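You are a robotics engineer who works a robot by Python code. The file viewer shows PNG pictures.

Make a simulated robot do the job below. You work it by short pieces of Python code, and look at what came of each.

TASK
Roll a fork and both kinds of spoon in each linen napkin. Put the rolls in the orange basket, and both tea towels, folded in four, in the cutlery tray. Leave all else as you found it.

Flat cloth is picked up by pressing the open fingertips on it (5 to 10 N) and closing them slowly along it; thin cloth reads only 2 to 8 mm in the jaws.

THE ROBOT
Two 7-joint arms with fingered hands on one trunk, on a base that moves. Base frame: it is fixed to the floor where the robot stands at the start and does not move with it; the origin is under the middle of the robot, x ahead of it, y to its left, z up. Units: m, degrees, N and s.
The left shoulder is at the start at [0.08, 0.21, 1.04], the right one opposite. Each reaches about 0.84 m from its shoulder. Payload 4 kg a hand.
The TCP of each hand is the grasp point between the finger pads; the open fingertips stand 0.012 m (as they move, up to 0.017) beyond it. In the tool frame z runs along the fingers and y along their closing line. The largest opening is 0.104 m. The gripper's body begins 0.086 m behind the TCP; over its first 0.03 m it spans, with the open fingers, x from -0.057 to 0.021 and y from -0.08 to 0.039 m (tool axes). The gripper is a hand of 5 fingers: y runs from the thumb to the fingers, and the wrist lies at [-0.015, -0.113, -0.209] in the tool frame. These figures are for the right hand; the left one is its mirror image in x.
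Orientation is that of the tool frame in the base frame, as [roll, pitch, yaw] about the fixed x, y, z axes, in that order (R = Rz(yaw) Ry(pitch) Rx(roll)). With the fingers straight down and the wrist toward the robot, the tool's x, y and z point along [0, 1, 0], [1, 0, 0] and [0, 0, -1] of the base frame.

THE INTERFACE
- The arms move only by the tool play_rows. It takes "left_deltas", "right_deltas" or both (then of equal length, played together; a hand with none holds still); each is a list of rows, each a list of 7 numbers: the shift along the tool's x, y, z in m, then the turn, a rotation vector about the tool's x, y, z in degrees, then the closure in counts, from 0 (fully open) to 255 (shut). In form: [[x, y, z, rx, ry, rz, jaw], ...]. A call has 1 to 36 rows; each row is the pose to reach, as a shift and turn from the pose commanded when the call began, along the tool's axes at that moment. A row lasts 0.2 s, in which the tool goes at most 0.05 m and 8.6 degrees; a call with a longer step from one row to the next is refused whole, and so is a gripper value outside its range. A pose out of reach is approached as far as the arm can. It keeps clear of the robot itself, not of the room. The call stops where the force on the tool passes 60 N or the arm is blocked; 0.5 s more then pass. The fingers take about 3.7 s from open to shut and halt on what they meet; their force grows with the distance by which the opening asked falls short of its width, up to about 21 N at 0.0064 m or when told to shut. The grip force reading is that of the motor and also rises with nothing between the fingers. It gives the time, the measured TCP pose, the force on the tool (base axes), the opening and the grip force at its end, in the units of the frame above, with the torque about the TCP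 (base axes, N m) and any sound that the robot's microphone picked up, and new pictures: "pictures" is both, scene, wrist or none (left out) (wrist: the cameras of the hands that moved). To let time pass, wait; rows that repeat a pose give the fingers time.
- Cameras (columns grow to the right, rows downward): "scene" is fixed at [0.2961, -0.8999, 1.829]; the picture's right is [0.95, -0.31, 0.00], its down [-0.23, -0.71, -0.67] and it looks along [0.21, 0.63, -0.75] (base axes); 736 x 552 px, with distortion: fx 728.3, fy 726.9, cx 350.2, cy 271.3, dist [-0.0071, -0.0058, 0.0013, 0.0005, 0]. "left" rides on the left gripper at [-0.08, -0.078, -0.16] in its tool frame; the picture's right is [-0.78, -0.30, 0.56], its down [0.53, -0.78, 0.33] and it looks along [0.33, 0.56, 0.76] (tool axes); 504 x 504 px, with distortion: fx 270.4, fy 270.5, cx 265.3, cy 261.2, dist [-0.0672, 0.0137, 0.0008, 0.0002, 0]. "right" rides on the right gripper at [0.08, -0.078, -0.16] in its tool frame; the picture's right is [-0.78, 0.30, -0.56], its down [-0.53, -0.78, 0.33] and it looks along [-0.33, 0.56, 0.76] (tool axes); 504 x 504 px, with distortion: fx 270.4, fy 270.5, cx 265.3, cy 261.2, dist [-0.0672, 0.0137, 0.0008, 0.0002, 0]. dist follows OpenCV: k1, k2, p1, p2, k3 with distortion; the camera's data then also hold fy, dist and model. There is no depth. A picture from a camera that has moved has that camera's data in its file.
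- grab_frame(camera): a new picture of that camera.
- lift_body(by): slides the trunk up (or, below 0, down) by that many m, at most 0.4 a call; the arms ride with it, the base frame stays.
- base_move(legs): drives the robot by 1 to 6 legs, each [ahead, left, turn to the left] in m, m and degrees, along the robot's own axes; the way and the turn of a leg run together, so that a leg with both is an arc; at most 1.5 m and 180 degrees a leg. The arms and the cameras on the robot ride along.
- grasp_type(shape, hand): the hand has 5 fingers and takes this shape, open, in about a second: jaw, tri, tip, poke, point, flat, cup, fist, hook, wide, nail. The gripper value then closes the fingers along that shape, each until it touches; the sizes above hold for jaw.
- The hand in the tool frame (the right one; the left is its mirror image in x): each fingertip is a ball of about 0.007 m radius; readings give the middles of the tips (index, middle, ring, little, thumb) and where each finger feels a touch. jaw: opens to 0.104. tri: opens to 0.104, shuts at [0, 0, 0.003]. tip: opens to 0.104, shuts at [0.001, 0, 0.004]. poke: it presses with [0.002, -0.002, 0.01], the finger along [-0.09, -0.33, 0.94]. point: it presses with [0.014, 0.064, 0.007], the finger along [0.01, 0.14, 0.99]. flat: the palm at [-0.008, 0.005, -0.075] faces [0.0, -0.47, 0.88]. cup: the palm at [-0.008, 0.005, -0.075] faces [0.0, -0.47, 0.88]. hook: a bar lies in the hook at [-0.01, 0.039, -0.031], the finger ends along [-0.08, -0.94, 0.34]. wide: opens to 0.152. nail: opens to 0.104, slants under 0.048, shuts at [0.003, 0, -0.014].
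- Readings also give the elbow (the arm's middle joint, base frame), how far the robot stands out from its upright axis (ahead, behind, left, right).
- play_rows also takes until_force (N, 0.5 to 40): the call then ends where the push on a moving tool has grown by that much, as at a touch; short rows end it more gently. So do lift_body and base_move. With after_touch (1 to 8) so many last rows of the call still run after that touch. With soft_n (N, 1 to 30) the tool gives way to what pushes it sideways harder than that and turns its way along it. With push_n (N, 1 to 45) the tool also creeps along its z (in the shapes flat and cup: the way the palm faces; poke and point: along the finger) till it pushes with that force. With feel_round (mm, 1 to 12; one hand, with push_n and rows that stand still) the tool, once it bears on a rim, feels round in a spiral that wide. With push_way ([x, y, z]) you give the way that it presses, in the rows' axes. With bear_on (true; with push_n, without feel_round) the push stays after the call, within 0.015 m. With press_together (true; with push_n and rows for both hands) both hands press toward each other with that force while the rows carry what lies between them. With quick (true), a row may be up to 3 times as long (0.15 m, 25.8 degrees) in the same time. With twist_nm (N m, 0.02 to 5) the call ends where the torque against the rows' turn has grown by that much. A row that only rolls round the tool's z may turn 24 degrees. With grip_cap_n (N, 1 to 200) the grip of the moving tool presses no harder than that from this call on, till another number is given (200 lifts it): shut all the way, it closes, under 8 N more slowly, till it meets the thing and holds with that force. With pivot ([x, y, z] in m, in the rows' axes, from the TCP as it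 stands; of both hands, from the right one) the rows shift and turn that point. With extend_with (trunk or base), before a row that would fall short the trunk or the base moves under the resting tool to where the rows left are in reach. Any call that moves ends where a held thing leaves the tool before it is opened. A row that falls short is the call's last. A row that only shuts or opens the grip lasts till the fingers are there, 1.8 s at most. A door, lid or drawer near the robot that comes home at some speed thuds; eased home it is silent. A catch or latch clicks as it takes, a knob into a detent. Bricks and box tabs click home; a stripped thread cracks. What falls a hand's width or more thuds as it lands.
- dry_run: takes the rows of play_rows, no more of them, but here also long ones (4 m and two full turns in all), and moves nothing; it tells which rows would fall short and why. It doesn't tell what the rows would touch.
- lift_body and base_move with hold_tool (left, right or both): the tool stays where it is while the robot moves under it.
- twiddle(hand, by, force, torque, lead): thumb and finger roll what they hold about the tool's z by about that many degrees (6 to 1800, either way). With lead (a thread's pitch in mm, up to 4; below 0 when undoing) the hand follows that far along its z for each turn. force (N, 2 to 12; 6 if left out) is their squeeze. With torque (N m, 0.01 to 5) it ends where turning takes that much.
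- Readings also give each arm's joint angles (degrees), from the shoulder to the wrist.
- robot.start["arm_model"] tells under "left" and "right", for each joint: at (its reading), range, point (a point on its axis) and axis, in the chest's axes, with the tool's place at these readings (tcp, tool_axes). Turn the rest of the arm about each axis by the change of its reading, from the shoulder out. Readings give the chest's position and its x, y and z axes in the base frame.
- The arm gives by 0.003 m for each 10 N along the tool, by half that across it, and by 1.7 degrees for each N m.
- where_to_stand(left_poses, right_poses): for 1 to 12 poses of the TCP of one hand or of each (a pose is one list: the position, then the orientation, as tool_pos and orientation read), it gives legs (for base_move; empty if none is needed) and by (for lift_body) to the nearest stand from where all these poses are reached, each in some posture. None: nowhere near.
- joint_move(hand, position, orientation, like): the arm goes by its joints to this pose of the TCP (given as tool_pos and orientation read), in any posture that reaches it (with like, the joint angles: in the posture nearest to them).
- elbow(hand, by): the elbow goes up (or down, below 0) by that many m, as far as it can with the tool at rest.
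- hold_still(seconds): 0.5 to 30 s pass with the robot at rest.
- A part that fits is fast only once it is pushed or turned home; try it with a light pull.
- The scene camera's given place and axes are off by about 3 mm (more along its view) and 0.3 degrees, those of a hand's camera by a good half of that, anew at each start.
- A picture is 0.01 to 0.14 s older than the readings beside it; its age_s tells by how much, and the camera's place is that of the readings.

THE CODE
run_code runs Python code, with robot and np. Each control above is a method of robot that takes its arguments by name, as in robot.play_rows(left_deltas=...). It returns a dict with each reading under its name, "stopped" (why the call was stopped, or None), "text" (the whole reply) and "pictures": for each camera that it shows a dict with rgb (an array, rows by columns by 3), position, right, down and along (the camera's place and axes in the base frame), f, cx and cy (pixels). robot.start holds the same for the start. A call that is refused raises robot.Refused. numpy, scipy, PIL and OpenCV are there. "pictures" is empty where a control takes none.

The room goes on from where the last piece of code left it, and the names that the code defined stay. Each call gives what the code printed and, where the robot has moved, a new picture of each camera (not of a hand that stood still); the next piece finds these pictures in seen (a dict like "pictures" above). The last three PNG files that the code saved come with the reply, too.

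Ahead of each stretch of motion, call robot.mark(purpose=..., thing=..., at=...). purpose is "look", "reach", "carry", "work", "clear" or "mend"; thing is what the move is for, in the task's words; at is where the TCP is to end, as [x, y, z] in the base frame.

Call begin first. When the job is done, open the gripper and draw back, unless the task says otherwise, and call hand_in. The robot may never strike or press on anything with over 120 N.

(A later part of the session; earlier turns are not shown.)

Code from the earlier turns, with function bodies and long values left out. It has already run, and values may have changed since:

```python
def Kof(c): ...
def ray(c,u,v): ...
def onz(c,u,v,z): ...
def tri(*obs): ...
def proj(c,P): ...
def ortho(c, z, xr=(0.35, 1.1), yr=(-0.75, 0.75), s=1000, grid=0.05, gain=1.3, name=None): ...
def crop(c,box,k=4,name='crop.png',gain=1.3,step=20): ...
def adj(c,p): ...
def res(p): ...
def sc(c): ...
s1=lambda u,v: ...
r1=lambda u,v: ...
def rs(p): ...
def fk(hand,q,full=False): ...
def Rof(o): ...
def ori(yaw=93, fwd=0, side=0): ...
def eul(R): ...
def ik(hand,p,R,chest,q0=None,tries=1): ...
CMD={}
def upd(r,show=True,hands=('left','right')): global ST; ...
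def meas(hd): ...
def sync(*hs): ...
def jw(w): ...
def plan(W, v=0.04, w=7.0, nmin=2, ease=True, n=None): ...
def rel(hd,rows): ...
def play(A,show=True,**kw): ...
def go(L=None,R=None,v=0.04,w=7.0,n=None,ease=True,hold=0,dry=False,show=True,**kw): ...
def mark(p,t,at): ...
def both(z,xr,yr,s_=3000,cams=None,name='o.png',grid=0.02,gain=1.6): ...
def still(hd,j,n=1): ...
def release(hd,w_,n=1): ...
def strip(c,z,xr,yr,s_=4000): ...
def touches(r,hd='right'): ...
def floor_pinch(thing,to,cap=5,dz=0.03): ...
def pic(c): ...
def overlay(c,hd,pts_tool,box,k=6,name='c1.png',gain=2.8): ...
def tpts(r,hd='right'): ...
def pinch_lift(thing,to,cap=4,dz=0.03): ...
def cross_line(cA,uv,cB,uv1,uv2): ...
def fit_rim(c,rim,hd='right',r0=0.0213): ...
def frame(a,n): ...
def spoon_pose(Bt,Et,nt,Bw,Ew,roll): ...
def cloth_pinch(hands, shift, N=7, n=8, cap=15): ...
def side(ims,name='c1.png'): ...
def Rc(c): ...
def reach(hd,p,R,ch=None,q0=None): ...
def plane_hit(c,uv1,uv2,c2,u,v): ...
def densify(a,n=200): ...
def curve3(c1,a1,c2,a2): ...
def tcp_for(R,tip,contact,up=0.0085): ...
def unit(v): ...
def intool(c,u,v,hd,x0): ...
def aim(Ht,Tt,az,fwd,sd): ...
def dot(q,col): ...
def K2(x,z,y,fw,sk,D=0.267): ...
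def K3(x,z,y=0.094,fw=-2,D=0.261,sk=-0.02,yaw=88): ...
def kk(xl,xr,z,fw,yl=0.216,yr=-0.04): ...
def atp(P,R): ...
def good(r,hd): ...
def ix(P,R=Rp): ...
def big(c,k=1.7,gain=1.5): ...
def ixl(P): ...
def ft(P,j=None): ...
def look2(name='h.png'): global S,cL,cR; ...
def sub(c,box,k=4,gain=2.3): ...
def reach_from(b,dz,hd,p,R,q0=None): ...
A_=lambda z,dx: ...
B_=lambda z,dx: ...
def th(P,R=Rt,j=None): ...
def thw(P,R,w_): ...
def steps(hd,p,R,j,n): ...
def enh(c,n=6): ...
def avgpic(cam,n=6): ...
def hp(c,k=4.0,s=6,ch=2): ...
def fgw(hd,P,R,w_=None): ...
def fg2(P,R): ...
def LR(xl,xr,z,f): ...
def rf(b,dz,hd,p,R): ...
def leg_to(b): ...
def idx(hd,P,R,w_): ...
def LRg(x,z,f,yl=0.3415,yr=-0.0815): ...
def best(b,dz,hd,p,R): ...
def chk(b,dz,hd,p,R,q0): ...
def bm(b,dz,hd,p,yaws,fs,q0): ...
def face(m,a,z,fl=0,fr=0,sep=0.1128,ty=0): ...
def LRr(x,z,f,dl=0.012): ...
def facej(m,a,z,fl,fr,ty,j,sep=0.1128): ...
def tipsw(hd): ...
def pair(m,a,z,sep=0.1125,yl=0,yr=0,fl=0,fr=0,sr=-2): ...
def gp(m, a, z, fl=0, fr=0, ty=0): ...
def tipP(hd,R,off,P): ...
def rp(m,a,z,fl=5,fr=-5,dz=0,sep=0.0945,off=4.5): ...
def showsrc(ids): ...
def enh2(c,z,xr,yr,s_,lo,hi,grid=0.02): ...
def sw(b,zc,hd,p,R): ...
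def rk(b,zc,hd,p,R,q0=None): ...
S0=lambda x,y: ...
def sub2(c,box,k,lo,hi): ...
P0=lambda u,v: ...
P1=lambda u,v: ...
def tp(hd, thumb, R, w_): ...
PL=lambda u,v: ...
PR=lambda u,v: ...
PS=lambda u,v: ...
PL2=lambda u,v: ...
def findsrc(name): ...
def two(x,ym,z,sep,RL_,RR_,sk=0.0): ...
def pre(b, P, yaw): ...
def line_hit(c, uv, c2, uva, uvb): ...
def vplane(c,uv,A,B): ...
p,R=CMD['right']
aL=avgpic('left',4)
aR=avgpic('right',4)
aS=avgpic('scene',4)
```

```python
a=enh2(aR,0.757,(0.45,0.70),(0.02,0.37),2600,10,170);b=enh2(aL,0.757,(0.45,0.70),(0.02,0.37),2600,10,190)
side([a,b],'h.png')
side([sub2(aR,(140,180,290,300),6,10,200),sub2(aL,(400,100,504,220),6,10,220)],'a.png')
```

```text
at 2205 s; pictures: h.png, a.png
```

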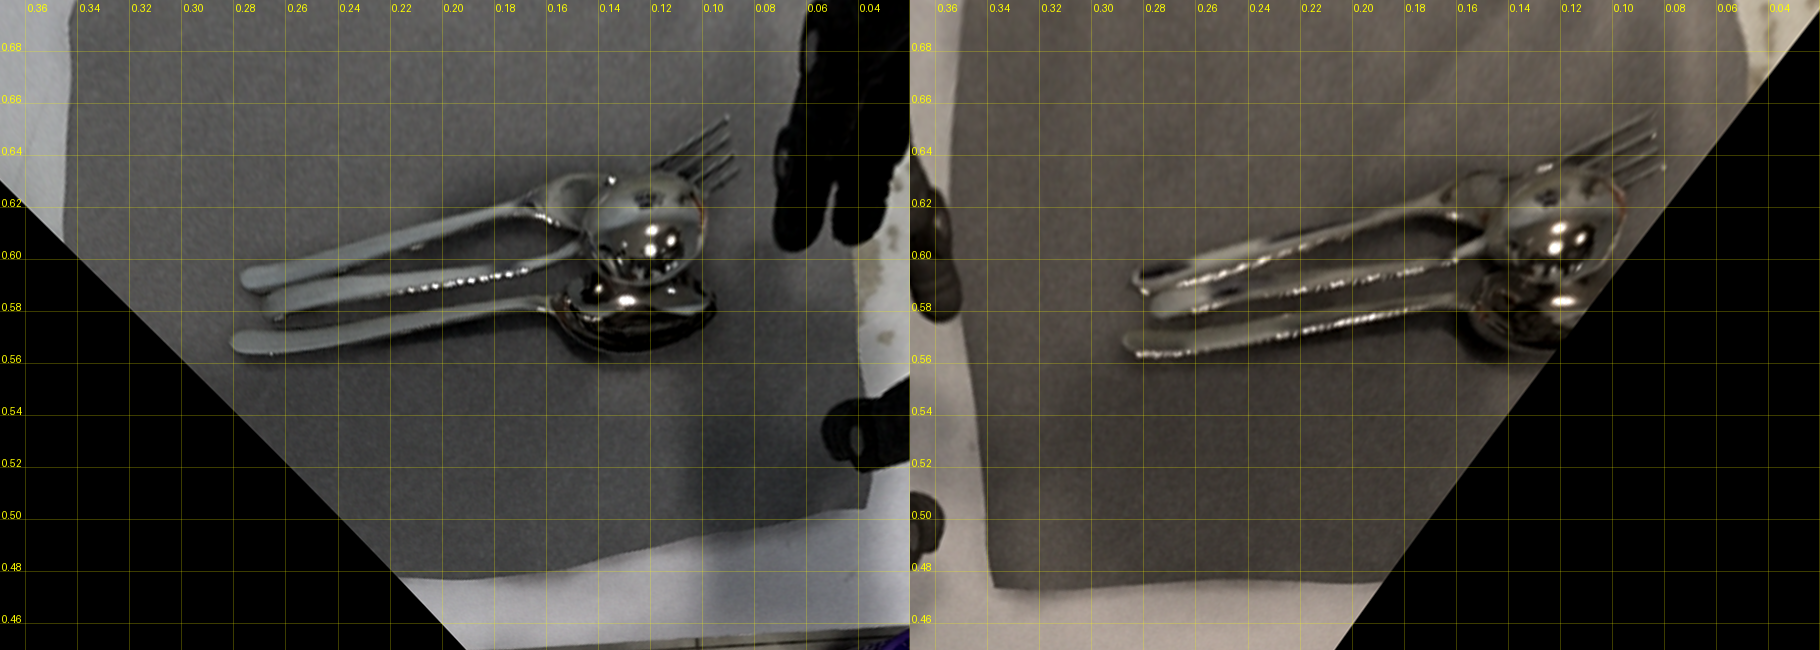

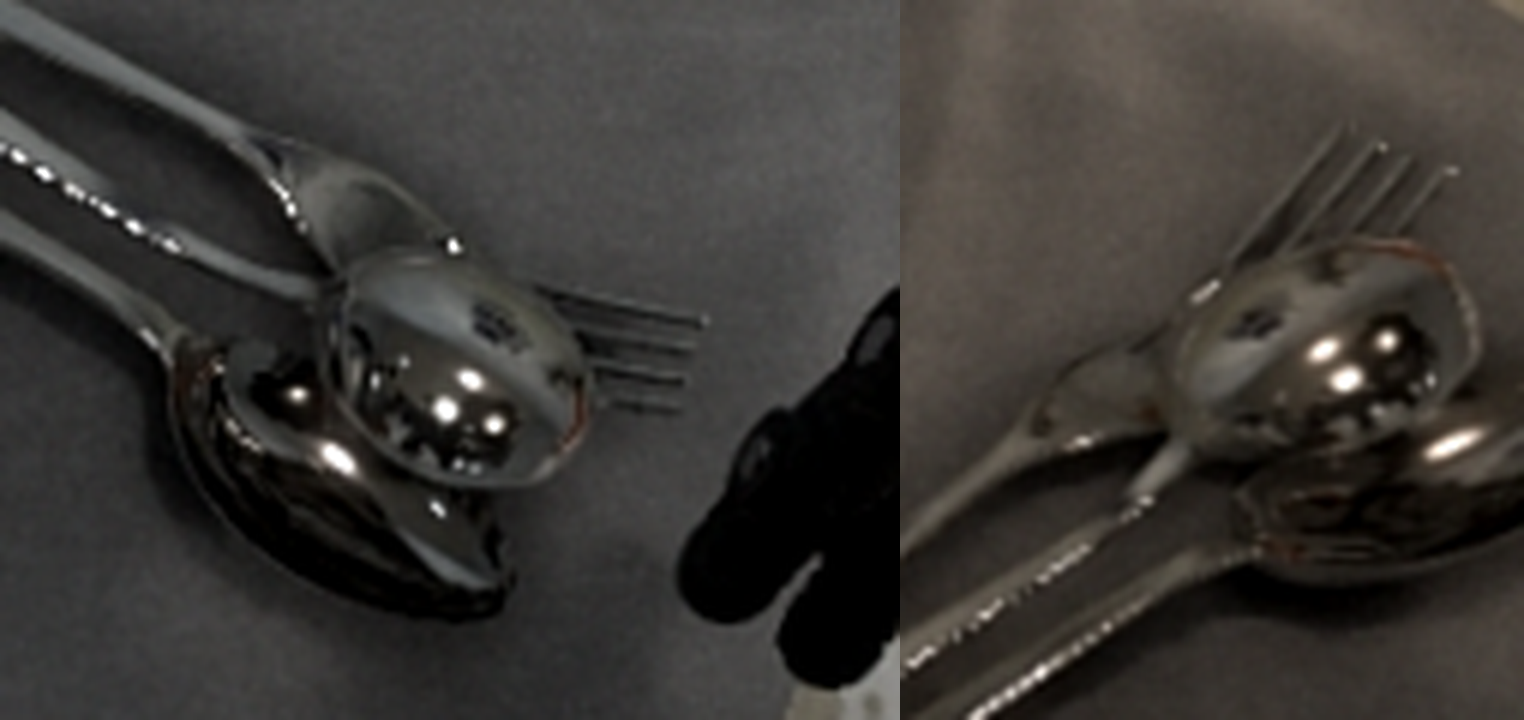

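```python
RL=ori(92,2);RR=ori(96,2)
pTL=thw((0.4815,0.312,0.7625),RL,0.046);pTR=thw((0.5065,0.061,0.7625),RR,0.046)
print(pTL[0],pTR[0])
mark('reach','linen napkin',pTR[0].tolist())
r=go(L=[(pTL[0]+[0,0.006,0.025],RL,jw(0.046)),pTL],R=[(pTR[0]+[0,0.002,0.025],RR,jw(0.046)),pTR],v=0.014)
print(tipsw('left'),tipsw('right'))
aL=avgpic('left',3);aR=avgpic('right',3)
side([big(aL,1.8,1.4),big(aR,1.8,1.4)],'h.png')
```

```text
[0.51135883 0.31304269 0.76654516] [0.53621336 0.064123   0.76654516]
t 2207.0 stopped: None
  left [0.5113, 0.313, 0.7665] [177.9, 0.1, 92.1] F [-1.3, 0.5, 0.9] w 0.0449 gf 0.1 q [100.6, 23.3, -106.0, 117.3, 12.5, -71.3, 17.0] el [0.121, 0.402, 0.857]
  right [0.5367, 0.0635, 0.7667] [178.0, 0.0, 96.1] F [-1.6, 0.9, -0.8] w 0.0455 gf 0.1 q [24.1, 63.5, -105.1, 102.7, 21.3, -76.7, 85.4] el [0.403, -0.264, 1.002]
  > left joints allow a turn about the tool's z of: [220.0, -80.0]
  > right joints allow a turn about the tool's z of: [110.0, -50.0]
  > stops so far: 1, the hardest at 63 N
[[0.5414, 0.3059, 0.7629], [0.5392, 0.3227, 0.7631], [0.4816, 0.3118, 0.7629]] [[0.5655, 0.0744, 0.7638], [0.5676, 0.0579, 0.7636], [0.506, 0.06, 0.7628]]
at 2207 s; pictures: scene, right, left, h.png
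```

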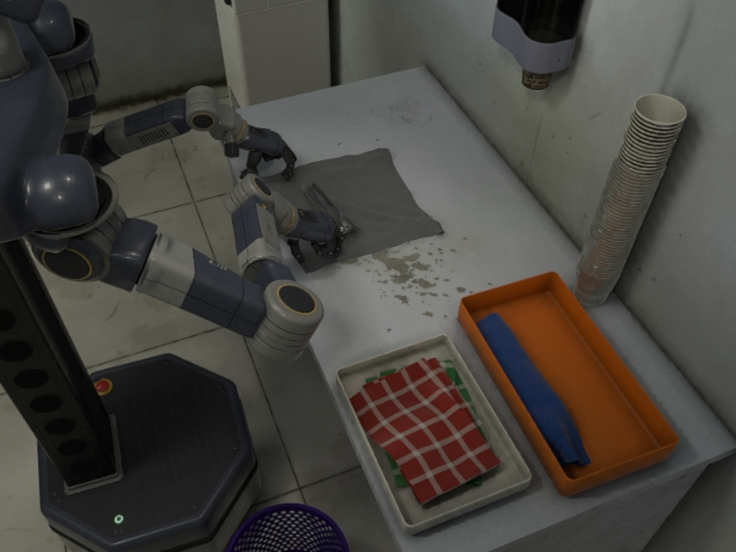

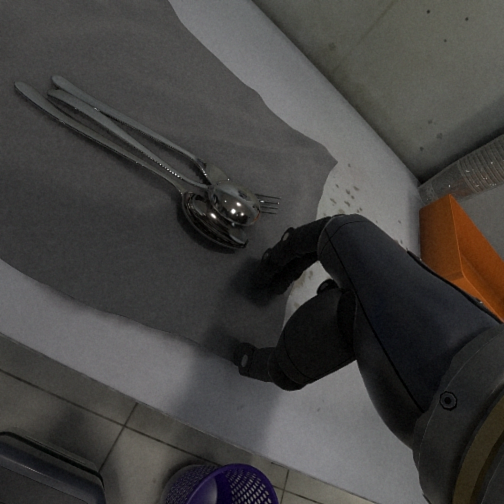

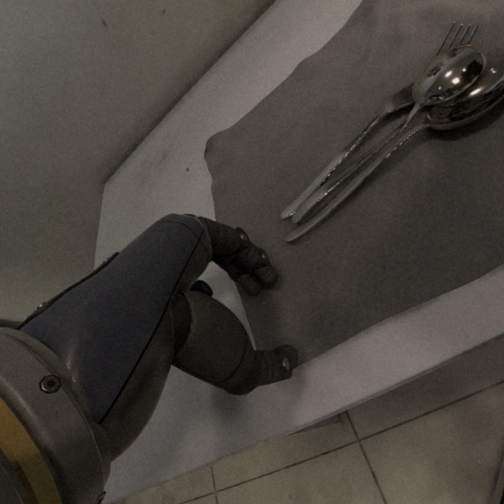

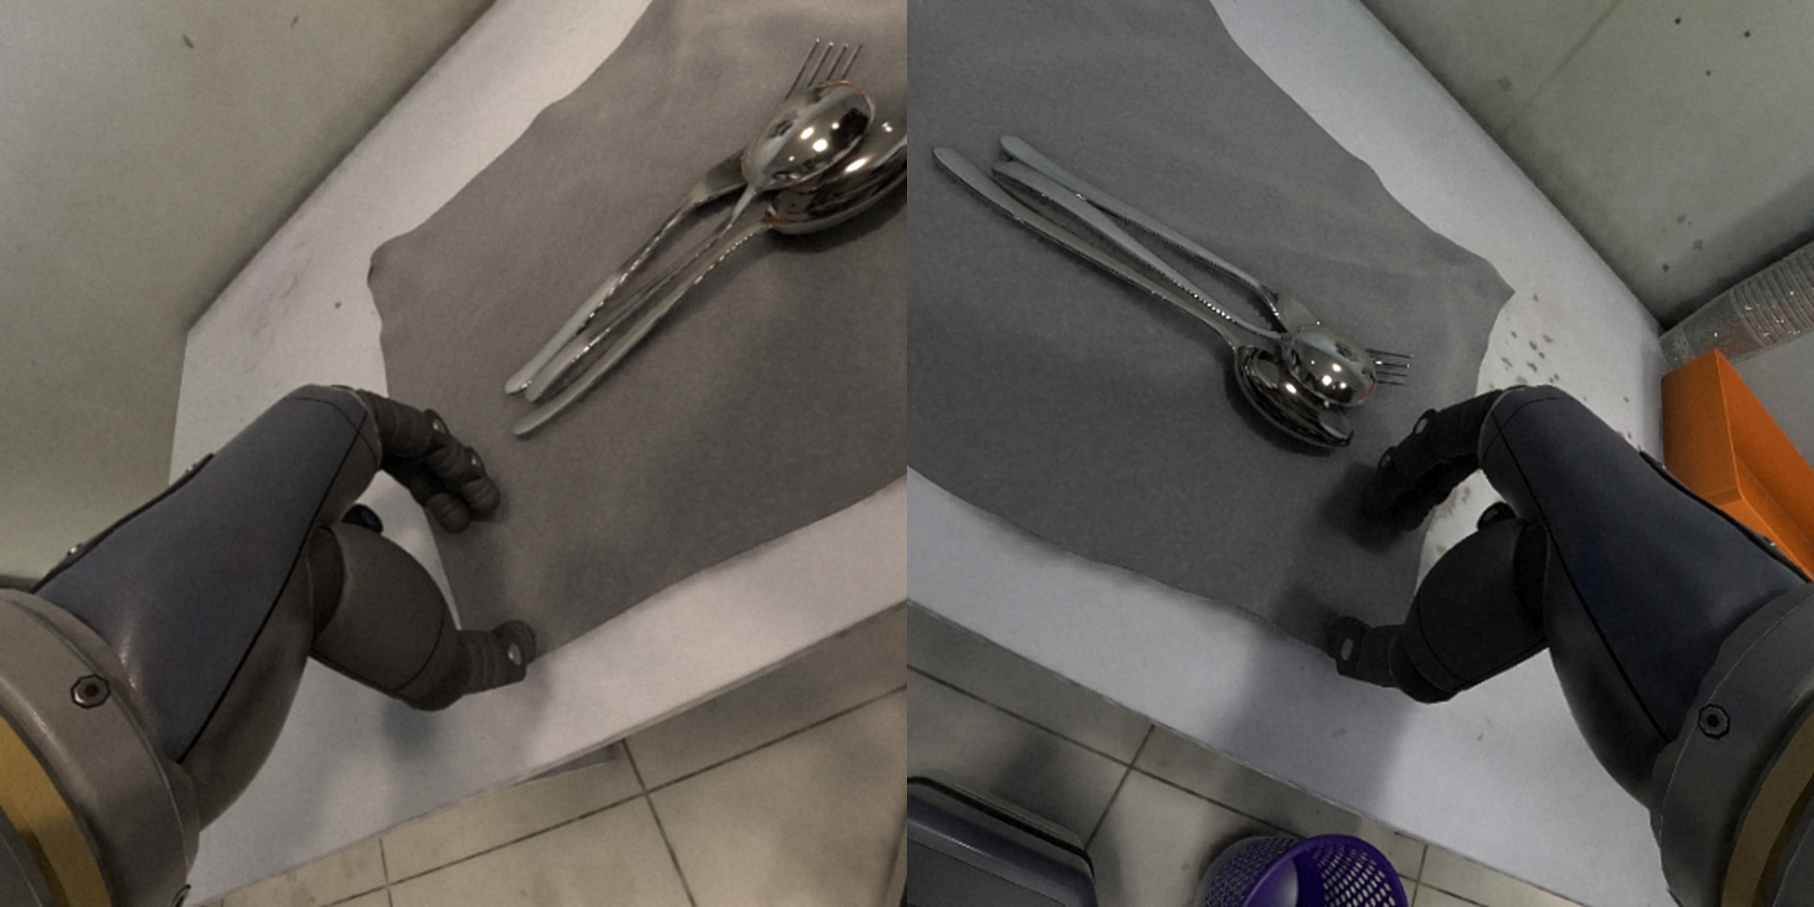

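```python
mark('work','linen napkin',[0.559,0.066,0.763])
r=cloth_pinch(['left','right'],{'left':RL.apply([0,0.023,0])*[1,1,0],'right':RR.apply([0,0.023,0])*[1,1,0]},N=10,n=11,cap=16)
print(good(r,'left'),good(r,'right'))
aL=avgpic('left',3);aR=avgpic('right',3)
side([big(aL,1.8,1.4),big(aR,1.8,1.4)],'h.png')
```

```text
t 2208.3 stopped: None
  left [0.5103, 0.3123, 0.7629] [178.0, 0.1, 92.1] F [-1.3, 0.0, 11.6] w 0.0458 gf 0.1 q [100.9, 23.3, -106.7, 116.6, 12.4, -70.5, 17.1] el [0.121, 0.402, 0.858]
  right [0.5364, 0.0638, 0.7631] [178.4, -0.3, 96.1] F [-2.6, 0.1, 12.5] w 0.046 gf 0.1 q [24.1, 63.0, -105.0, 101.7, 21.4, -75.9, 85.0] el [0.402, -0.263, 0.999]
  > left_mean force: [-1.35, 0.23, 7.09]
  > left_touch: [-, -, -, -, [-0.0029, -0.0336, 0.0114]]
  > right_mean force: [-2.51, 0.26, 7.76]
  > left joints allow a turn about the tool's z of: [220.0, -80.0]
  > right joints allow a turn about the tool's z of: [110.0, -50.0]
  > stops so far: 1, the hardest at 63 N
t 2211.6 stopped: None
  left [0.5336, 0.3135, 0.7607] [177.5, 0.1, 92.1] F [-1.1, 0.1, 9.1] w 0.0079 gf 16.2 q [91.0, 21.3, -96.3, 112.3, 12.3, -70.3, 15.4] el [0.141, 0.395, 0.852]
  right [0.5596, 0.0666, 0.7606] [177.5, -0.4, 96.1] F [-4.3, 2.0, 11.5] w 0.0099 gf 16.3 q [23.2, 63.2, -103.5, 97.5, 21.8, -72.8, 83.0] el [0.404, -0.259, 1.0]
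  > left_mean force: [-1.56, 0.07, 9.95]
  > right_mean force: [-4.21, 0.99, 10.77]
  > left joints allow a turn about the tool's z of: [210.0, -80.0]
  > right joints allow a turn about the tool's z of: [120.0, -50.0]
  > stops so far: 1, the hardest at 63 N
left [[-0.0091, 0.0088, 0.0027], [0.0095, 0.0068, 0.0017], [0.0251, -0.0049, -0.065], [0.0374, -0.0045, -0.0699], [-0.0002, -0.0035, 0.0]]
right [[0.0082, 0.0095, 0.0029], [-0.0097, 0.0088, 0.0025], [-0.0248, -0.0041, -0.065], [-0.0365, -0.0051, -0.0695], [0.0003, -0.0052, 0.0006]]
(0.0143, 0.0154) (0.0168, 0.0168)
at 2212 s; pictures: scene, right, left, h.png
```

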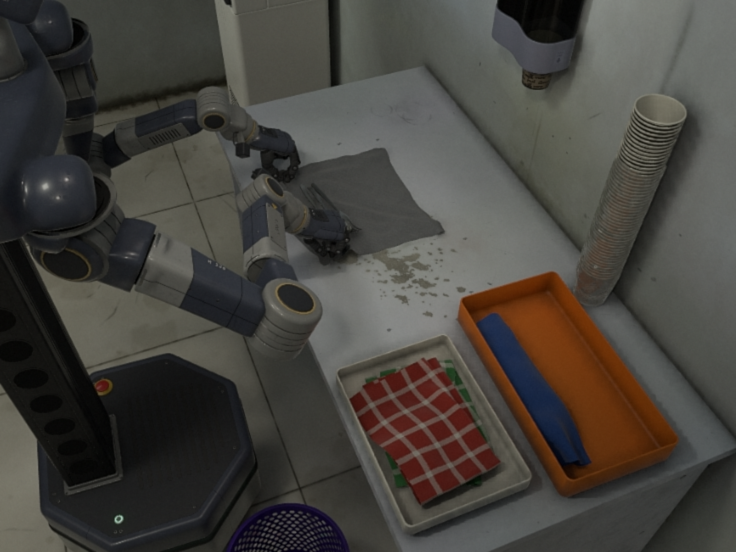

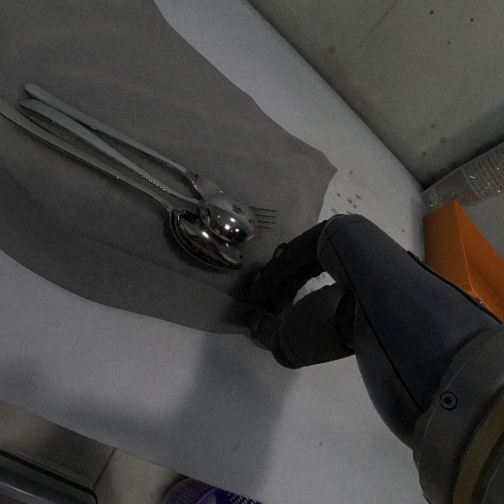

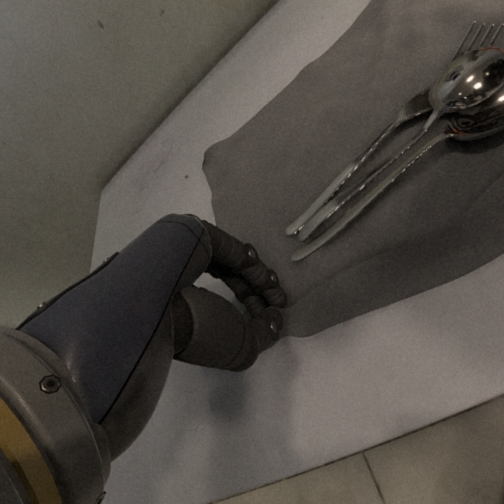

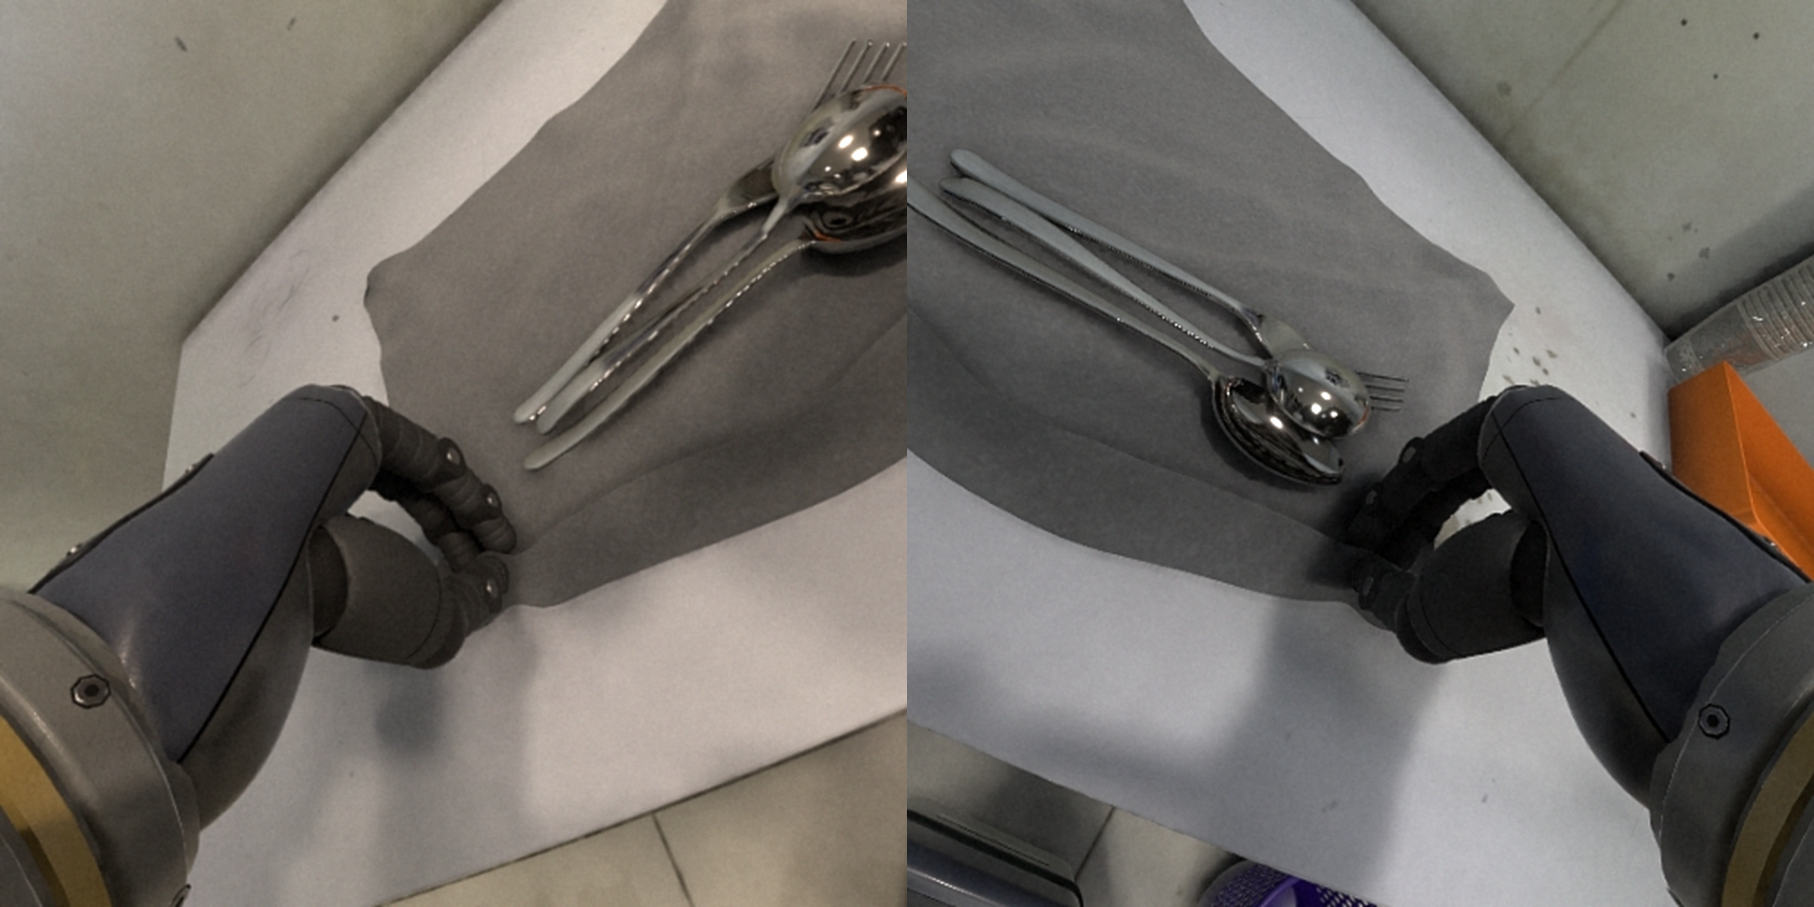

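```python
sync()
mark('work','linen napkin',[0.585,0.065,0.80])
pL,_=CMD['left'];pR,_=CMD['right']
r=go(L=[(pL+[0.003,0,0.014],RL,255),((0.548,0.314,0.792),ori(90,3),255),((0.566,0.314,0.799),ori(88,3),255)],R=[(pR+[0.001,0,0.014],RR,255),((0.568,0.0655,0.791),ori(96,3),255),((0.582,0.065,0.799),ori(96,3),255)],v=0.008);sync()
print(good(r,'left'),good(r,'right'))
aL=avgpic('left',3);aR=avgpic('right',3)
side([big(aL,1.8,1.4),big(aR,1.8,1.4)],'h.png')
```

```text
t 2213.9 stopped: None
  left [0.5669, 0.314, 0.7941] [177.3, 0.0, 88.1] F [-0.3, -1.0, 1.1] w 0.007 gf 16.2 q [72.4, 29.9, -79.4, 109.7, 20.9, -73.9, 16.2] el [0.188, 0.43, 0.87]
  right [0.5815, 0.0647, 0.7935] [177.8, 0.4, 96.1] F [-2.2, 0.3, -2.0] w 0.0044 gf 16.0 q [22.2, 67.4, -98.8, 96.9, 27.6, -74.6, 78.8] el [0.414, -0.259, 1.019]
  > left joints allow a turn about the tool's z of: [200.0, -70.0]
  > right joints allow a turn about the tool's z of: [120.0, -50.0]
  > stops so far: 1, the hardest at 63 N
(0.0143, 0.0147) (0.0141, 0.0145)
at 2214 s; pictures: scene, right, left, h.png
```

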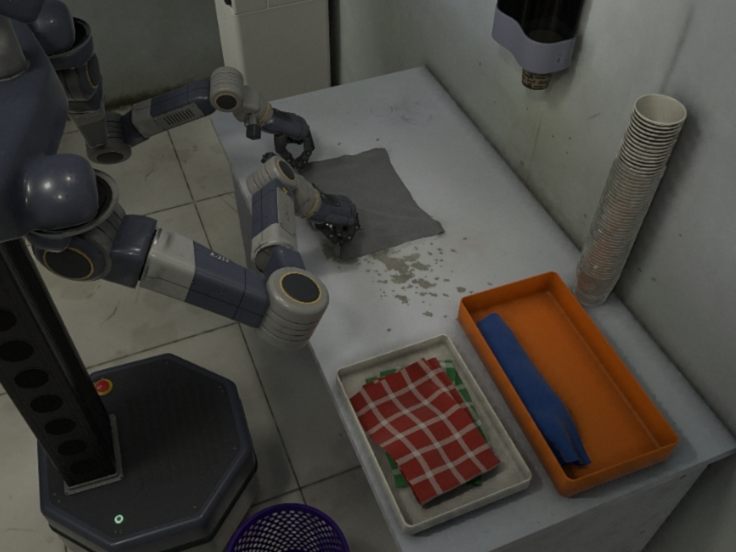

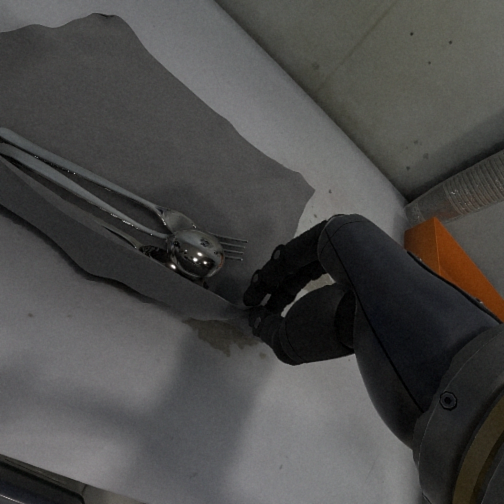

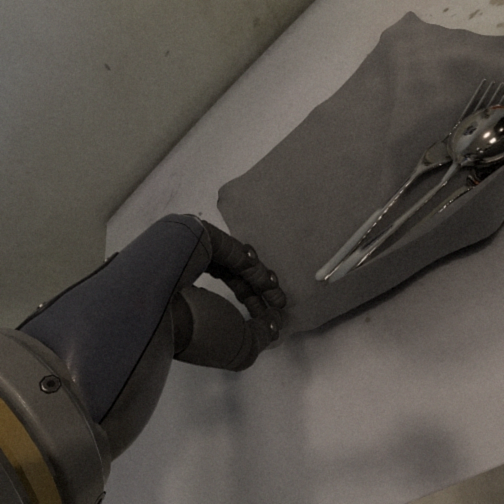

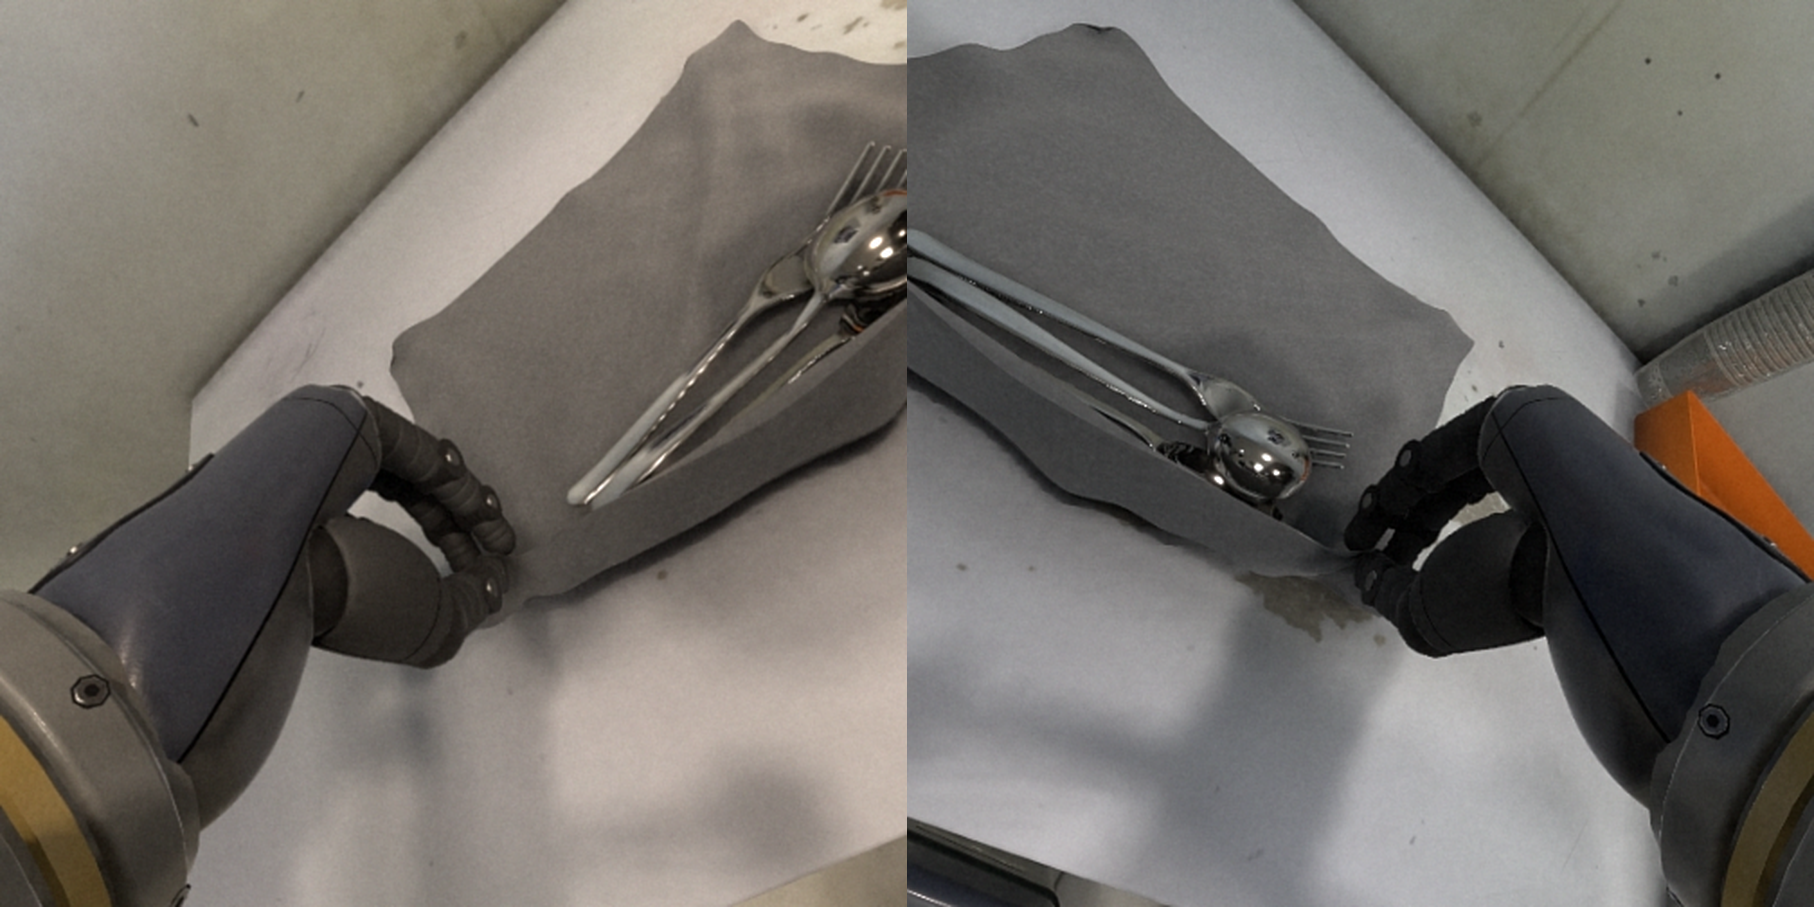

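```python
aS=avgpic('scene',4)
side([sub2(aR,(150,220,310,360),6,5,130),sub2(aS,(300,180,400,280),8,10,160)],'a.png')
```

```text
at 2214 s; pictures: a.png
```

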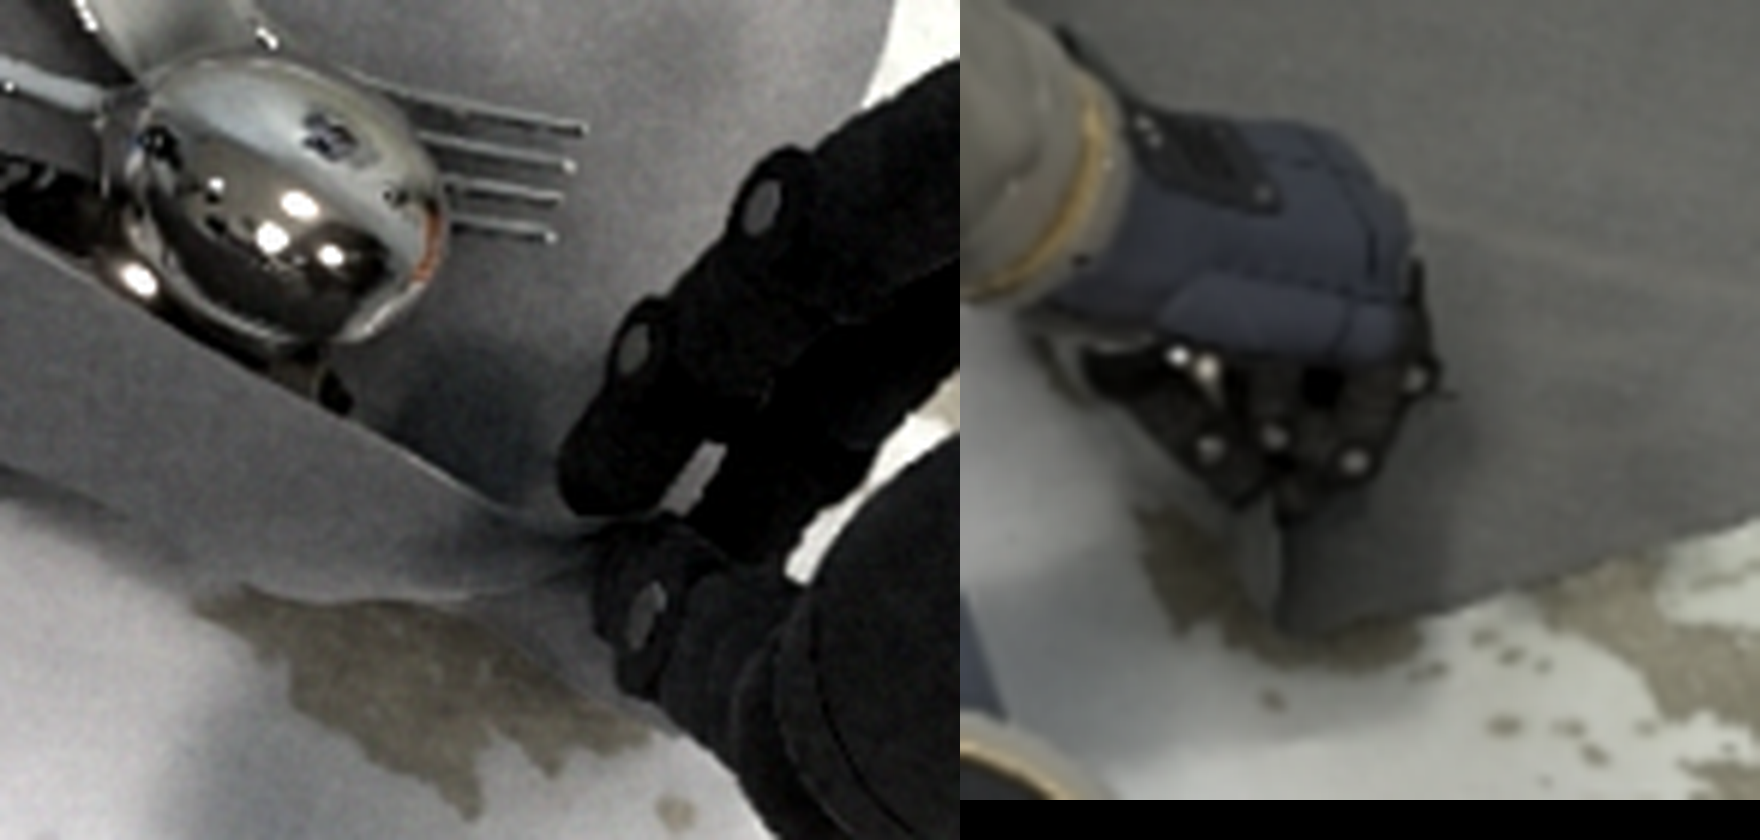

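```python
mark('work','linen napkin',[0.625,0.066,0.795])
r=go(L=[((0.588,0.3135,0.796),ori(87,3),255),((0.606,0.313,0.791),ori(86,3),255)],R=[((0.603,0.0655,0.799),ori(96,3),255),((0.624,0.066,0.797),ori(96,3),255)],v=0.007);sync()
print(good(r,'left'),good(r,'right'))
aL=avgpic('left',3);aR=avgpic('right',3)
side([big(aL,1.8,1.4),big(aR,1.8,1.4)],'h.png')
```

```text
t 2216.4 stopped: None
  left [0.606, 0.3126, 0.791] [177.1, -0.2, 86.1] F [-1.5, -0.3, 0.3] w 0.007 gf 15.9 q [62.6, 35.6, -73.6, 101.3, 24.6, -70.3, 16.7] el [0.224, 0.444, 0.884]
  right [0.6247, 0.0663, 0.7966] [176.6, 0.0, 96.0] F [-3.6, 0.2, -0.2] w 0.0044 gf 16.0 q [20.3, 69.0, -96.5, 89.1, 29.8, -69.2, 74.9] el [0.42, -0.252, 1.026]
  > left joints allow a turn about the tool's z of: [190.0, -80.0]
  > right joints allow a turn about the tool's z of: [130.0, -150.0]
  > stops so far: 1, the hardest at 63 N
(0.0143, 0.0147) (0.0141, 0.0145)
at 2217 s; pictures: scene, right, left, h.png
```

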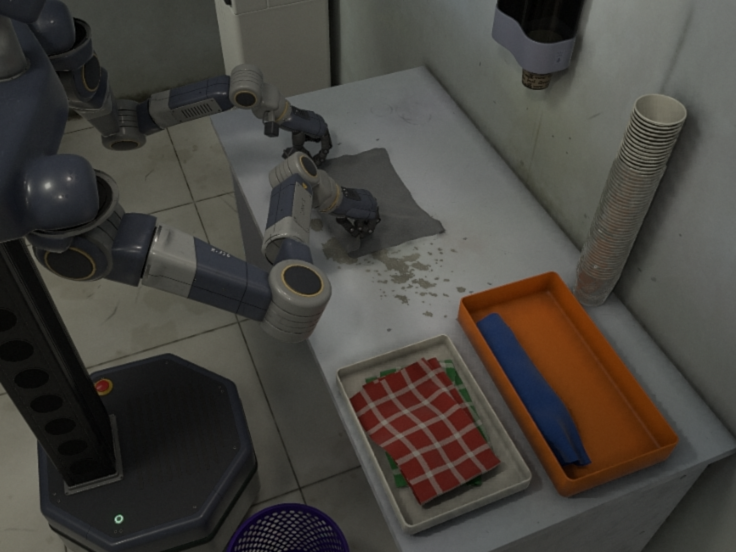

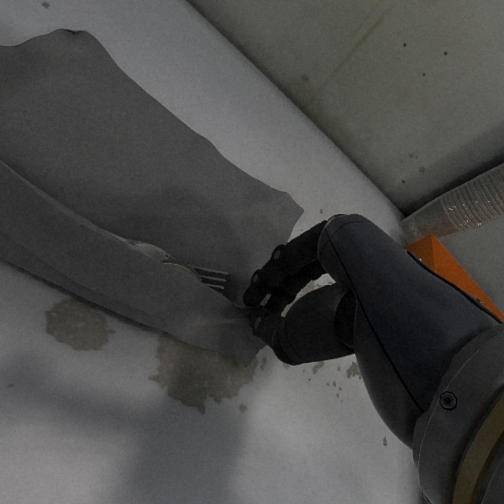

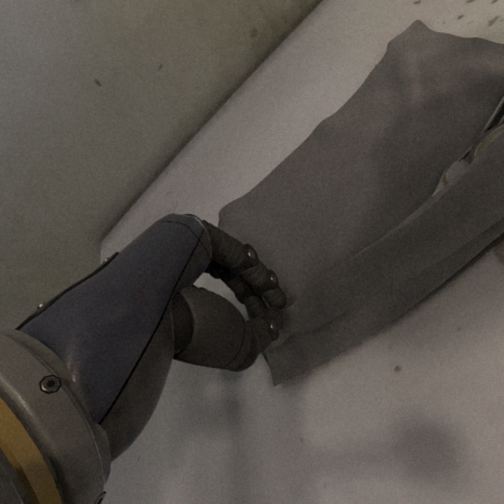

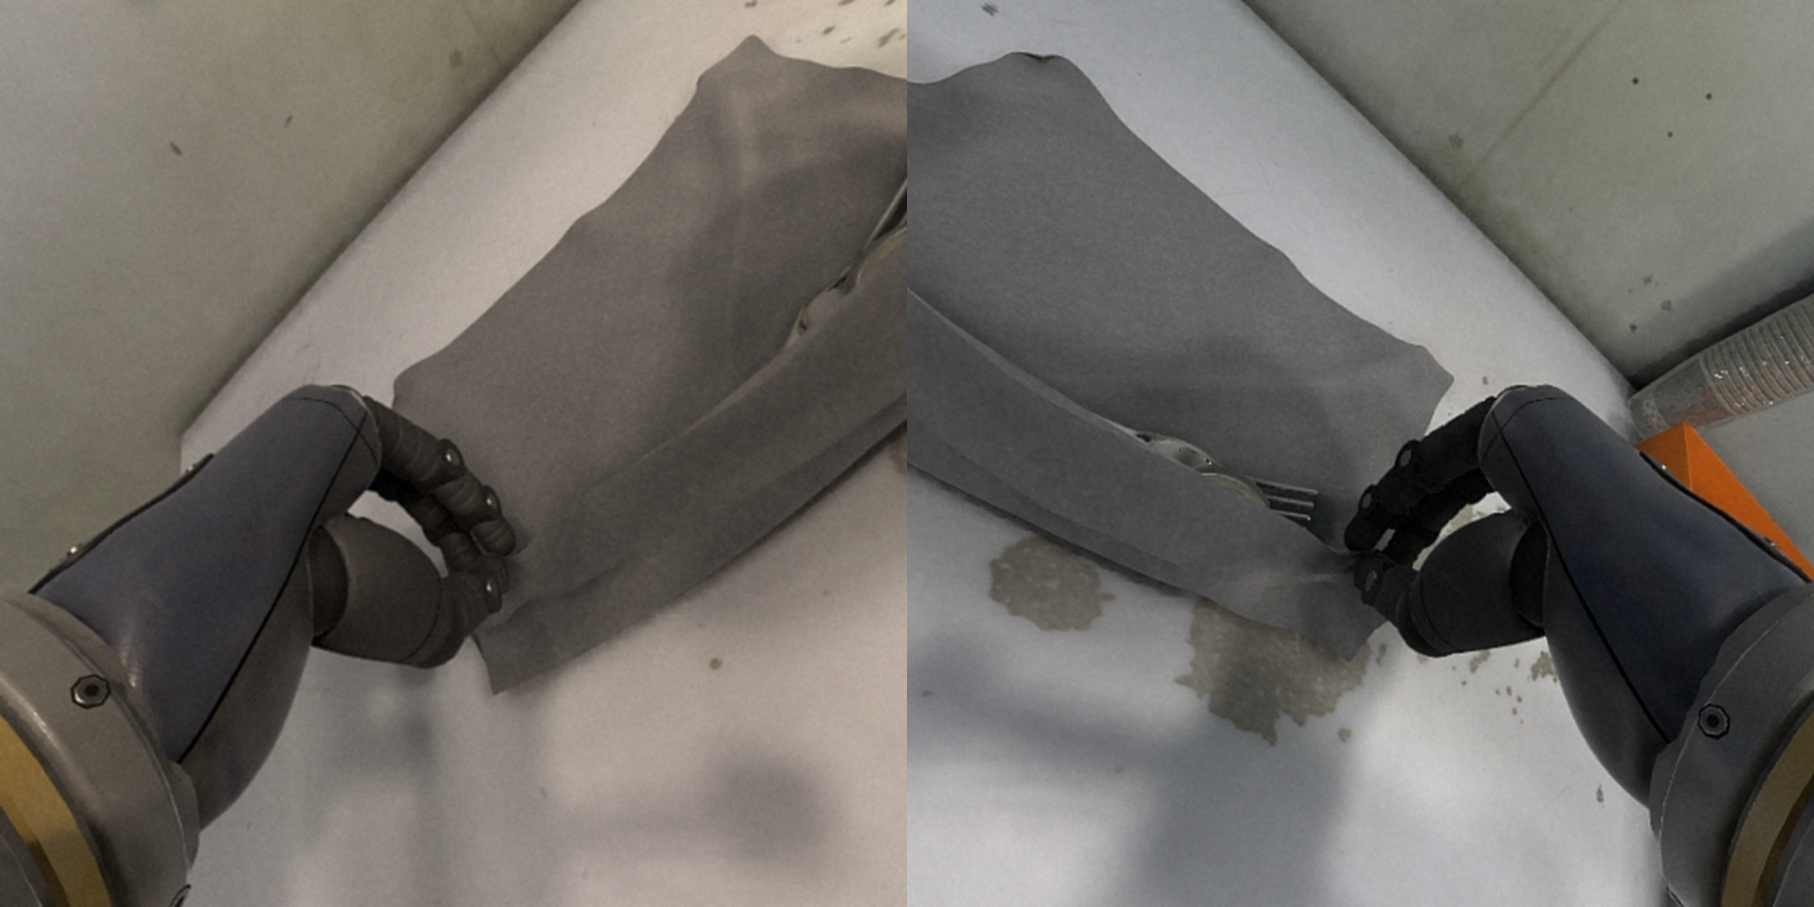

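```python
aS=avgpic('scene',4)
print('farR',onz(aR,302.5,211,0.753).round(3),'farL',onz(aL,219,212,0.753).round(3))
for z in (0.765,0.772,0.78):print(z,'tine',onz(aR,228,273,z).round(3),onz(aR,224,288,z).round(3),'fork shoulder',onz(aR,160,252,z).round(3))
a=enh2(aR,0.757,(0.52,0.82),(0.0,0.37),2400,10,150);b=enh2(aL,0.757,(0.52,0.82),(0.0,0.37),2400,10,160)
side([a,b],'h.png')
side([sub2(aR,(100,220,310,380),5,5,130),sub2(aS,(300,180,420,280),7,10,160)],'a.png')
```

```text
farR [0.809 0.047 0.753] farL [0.79  0.347 0.753]
0.765 tine [0.655 0.093 0.765] [0.641 0.089 0.765] fork shoulder [0.633 0.146 0.765]
0.772 tine [0.65  0.094 0.772] [0.637 0.091 0.772] fork shoulder [0.629 0.145 0.772]
0.78 tine [0.645 0.096 0.78 ] [0.632 0.093 0.78 ] fork shoulder [0.624 0.145 0.78 ]
at 2217 s; pictures: h.png, a.png
```

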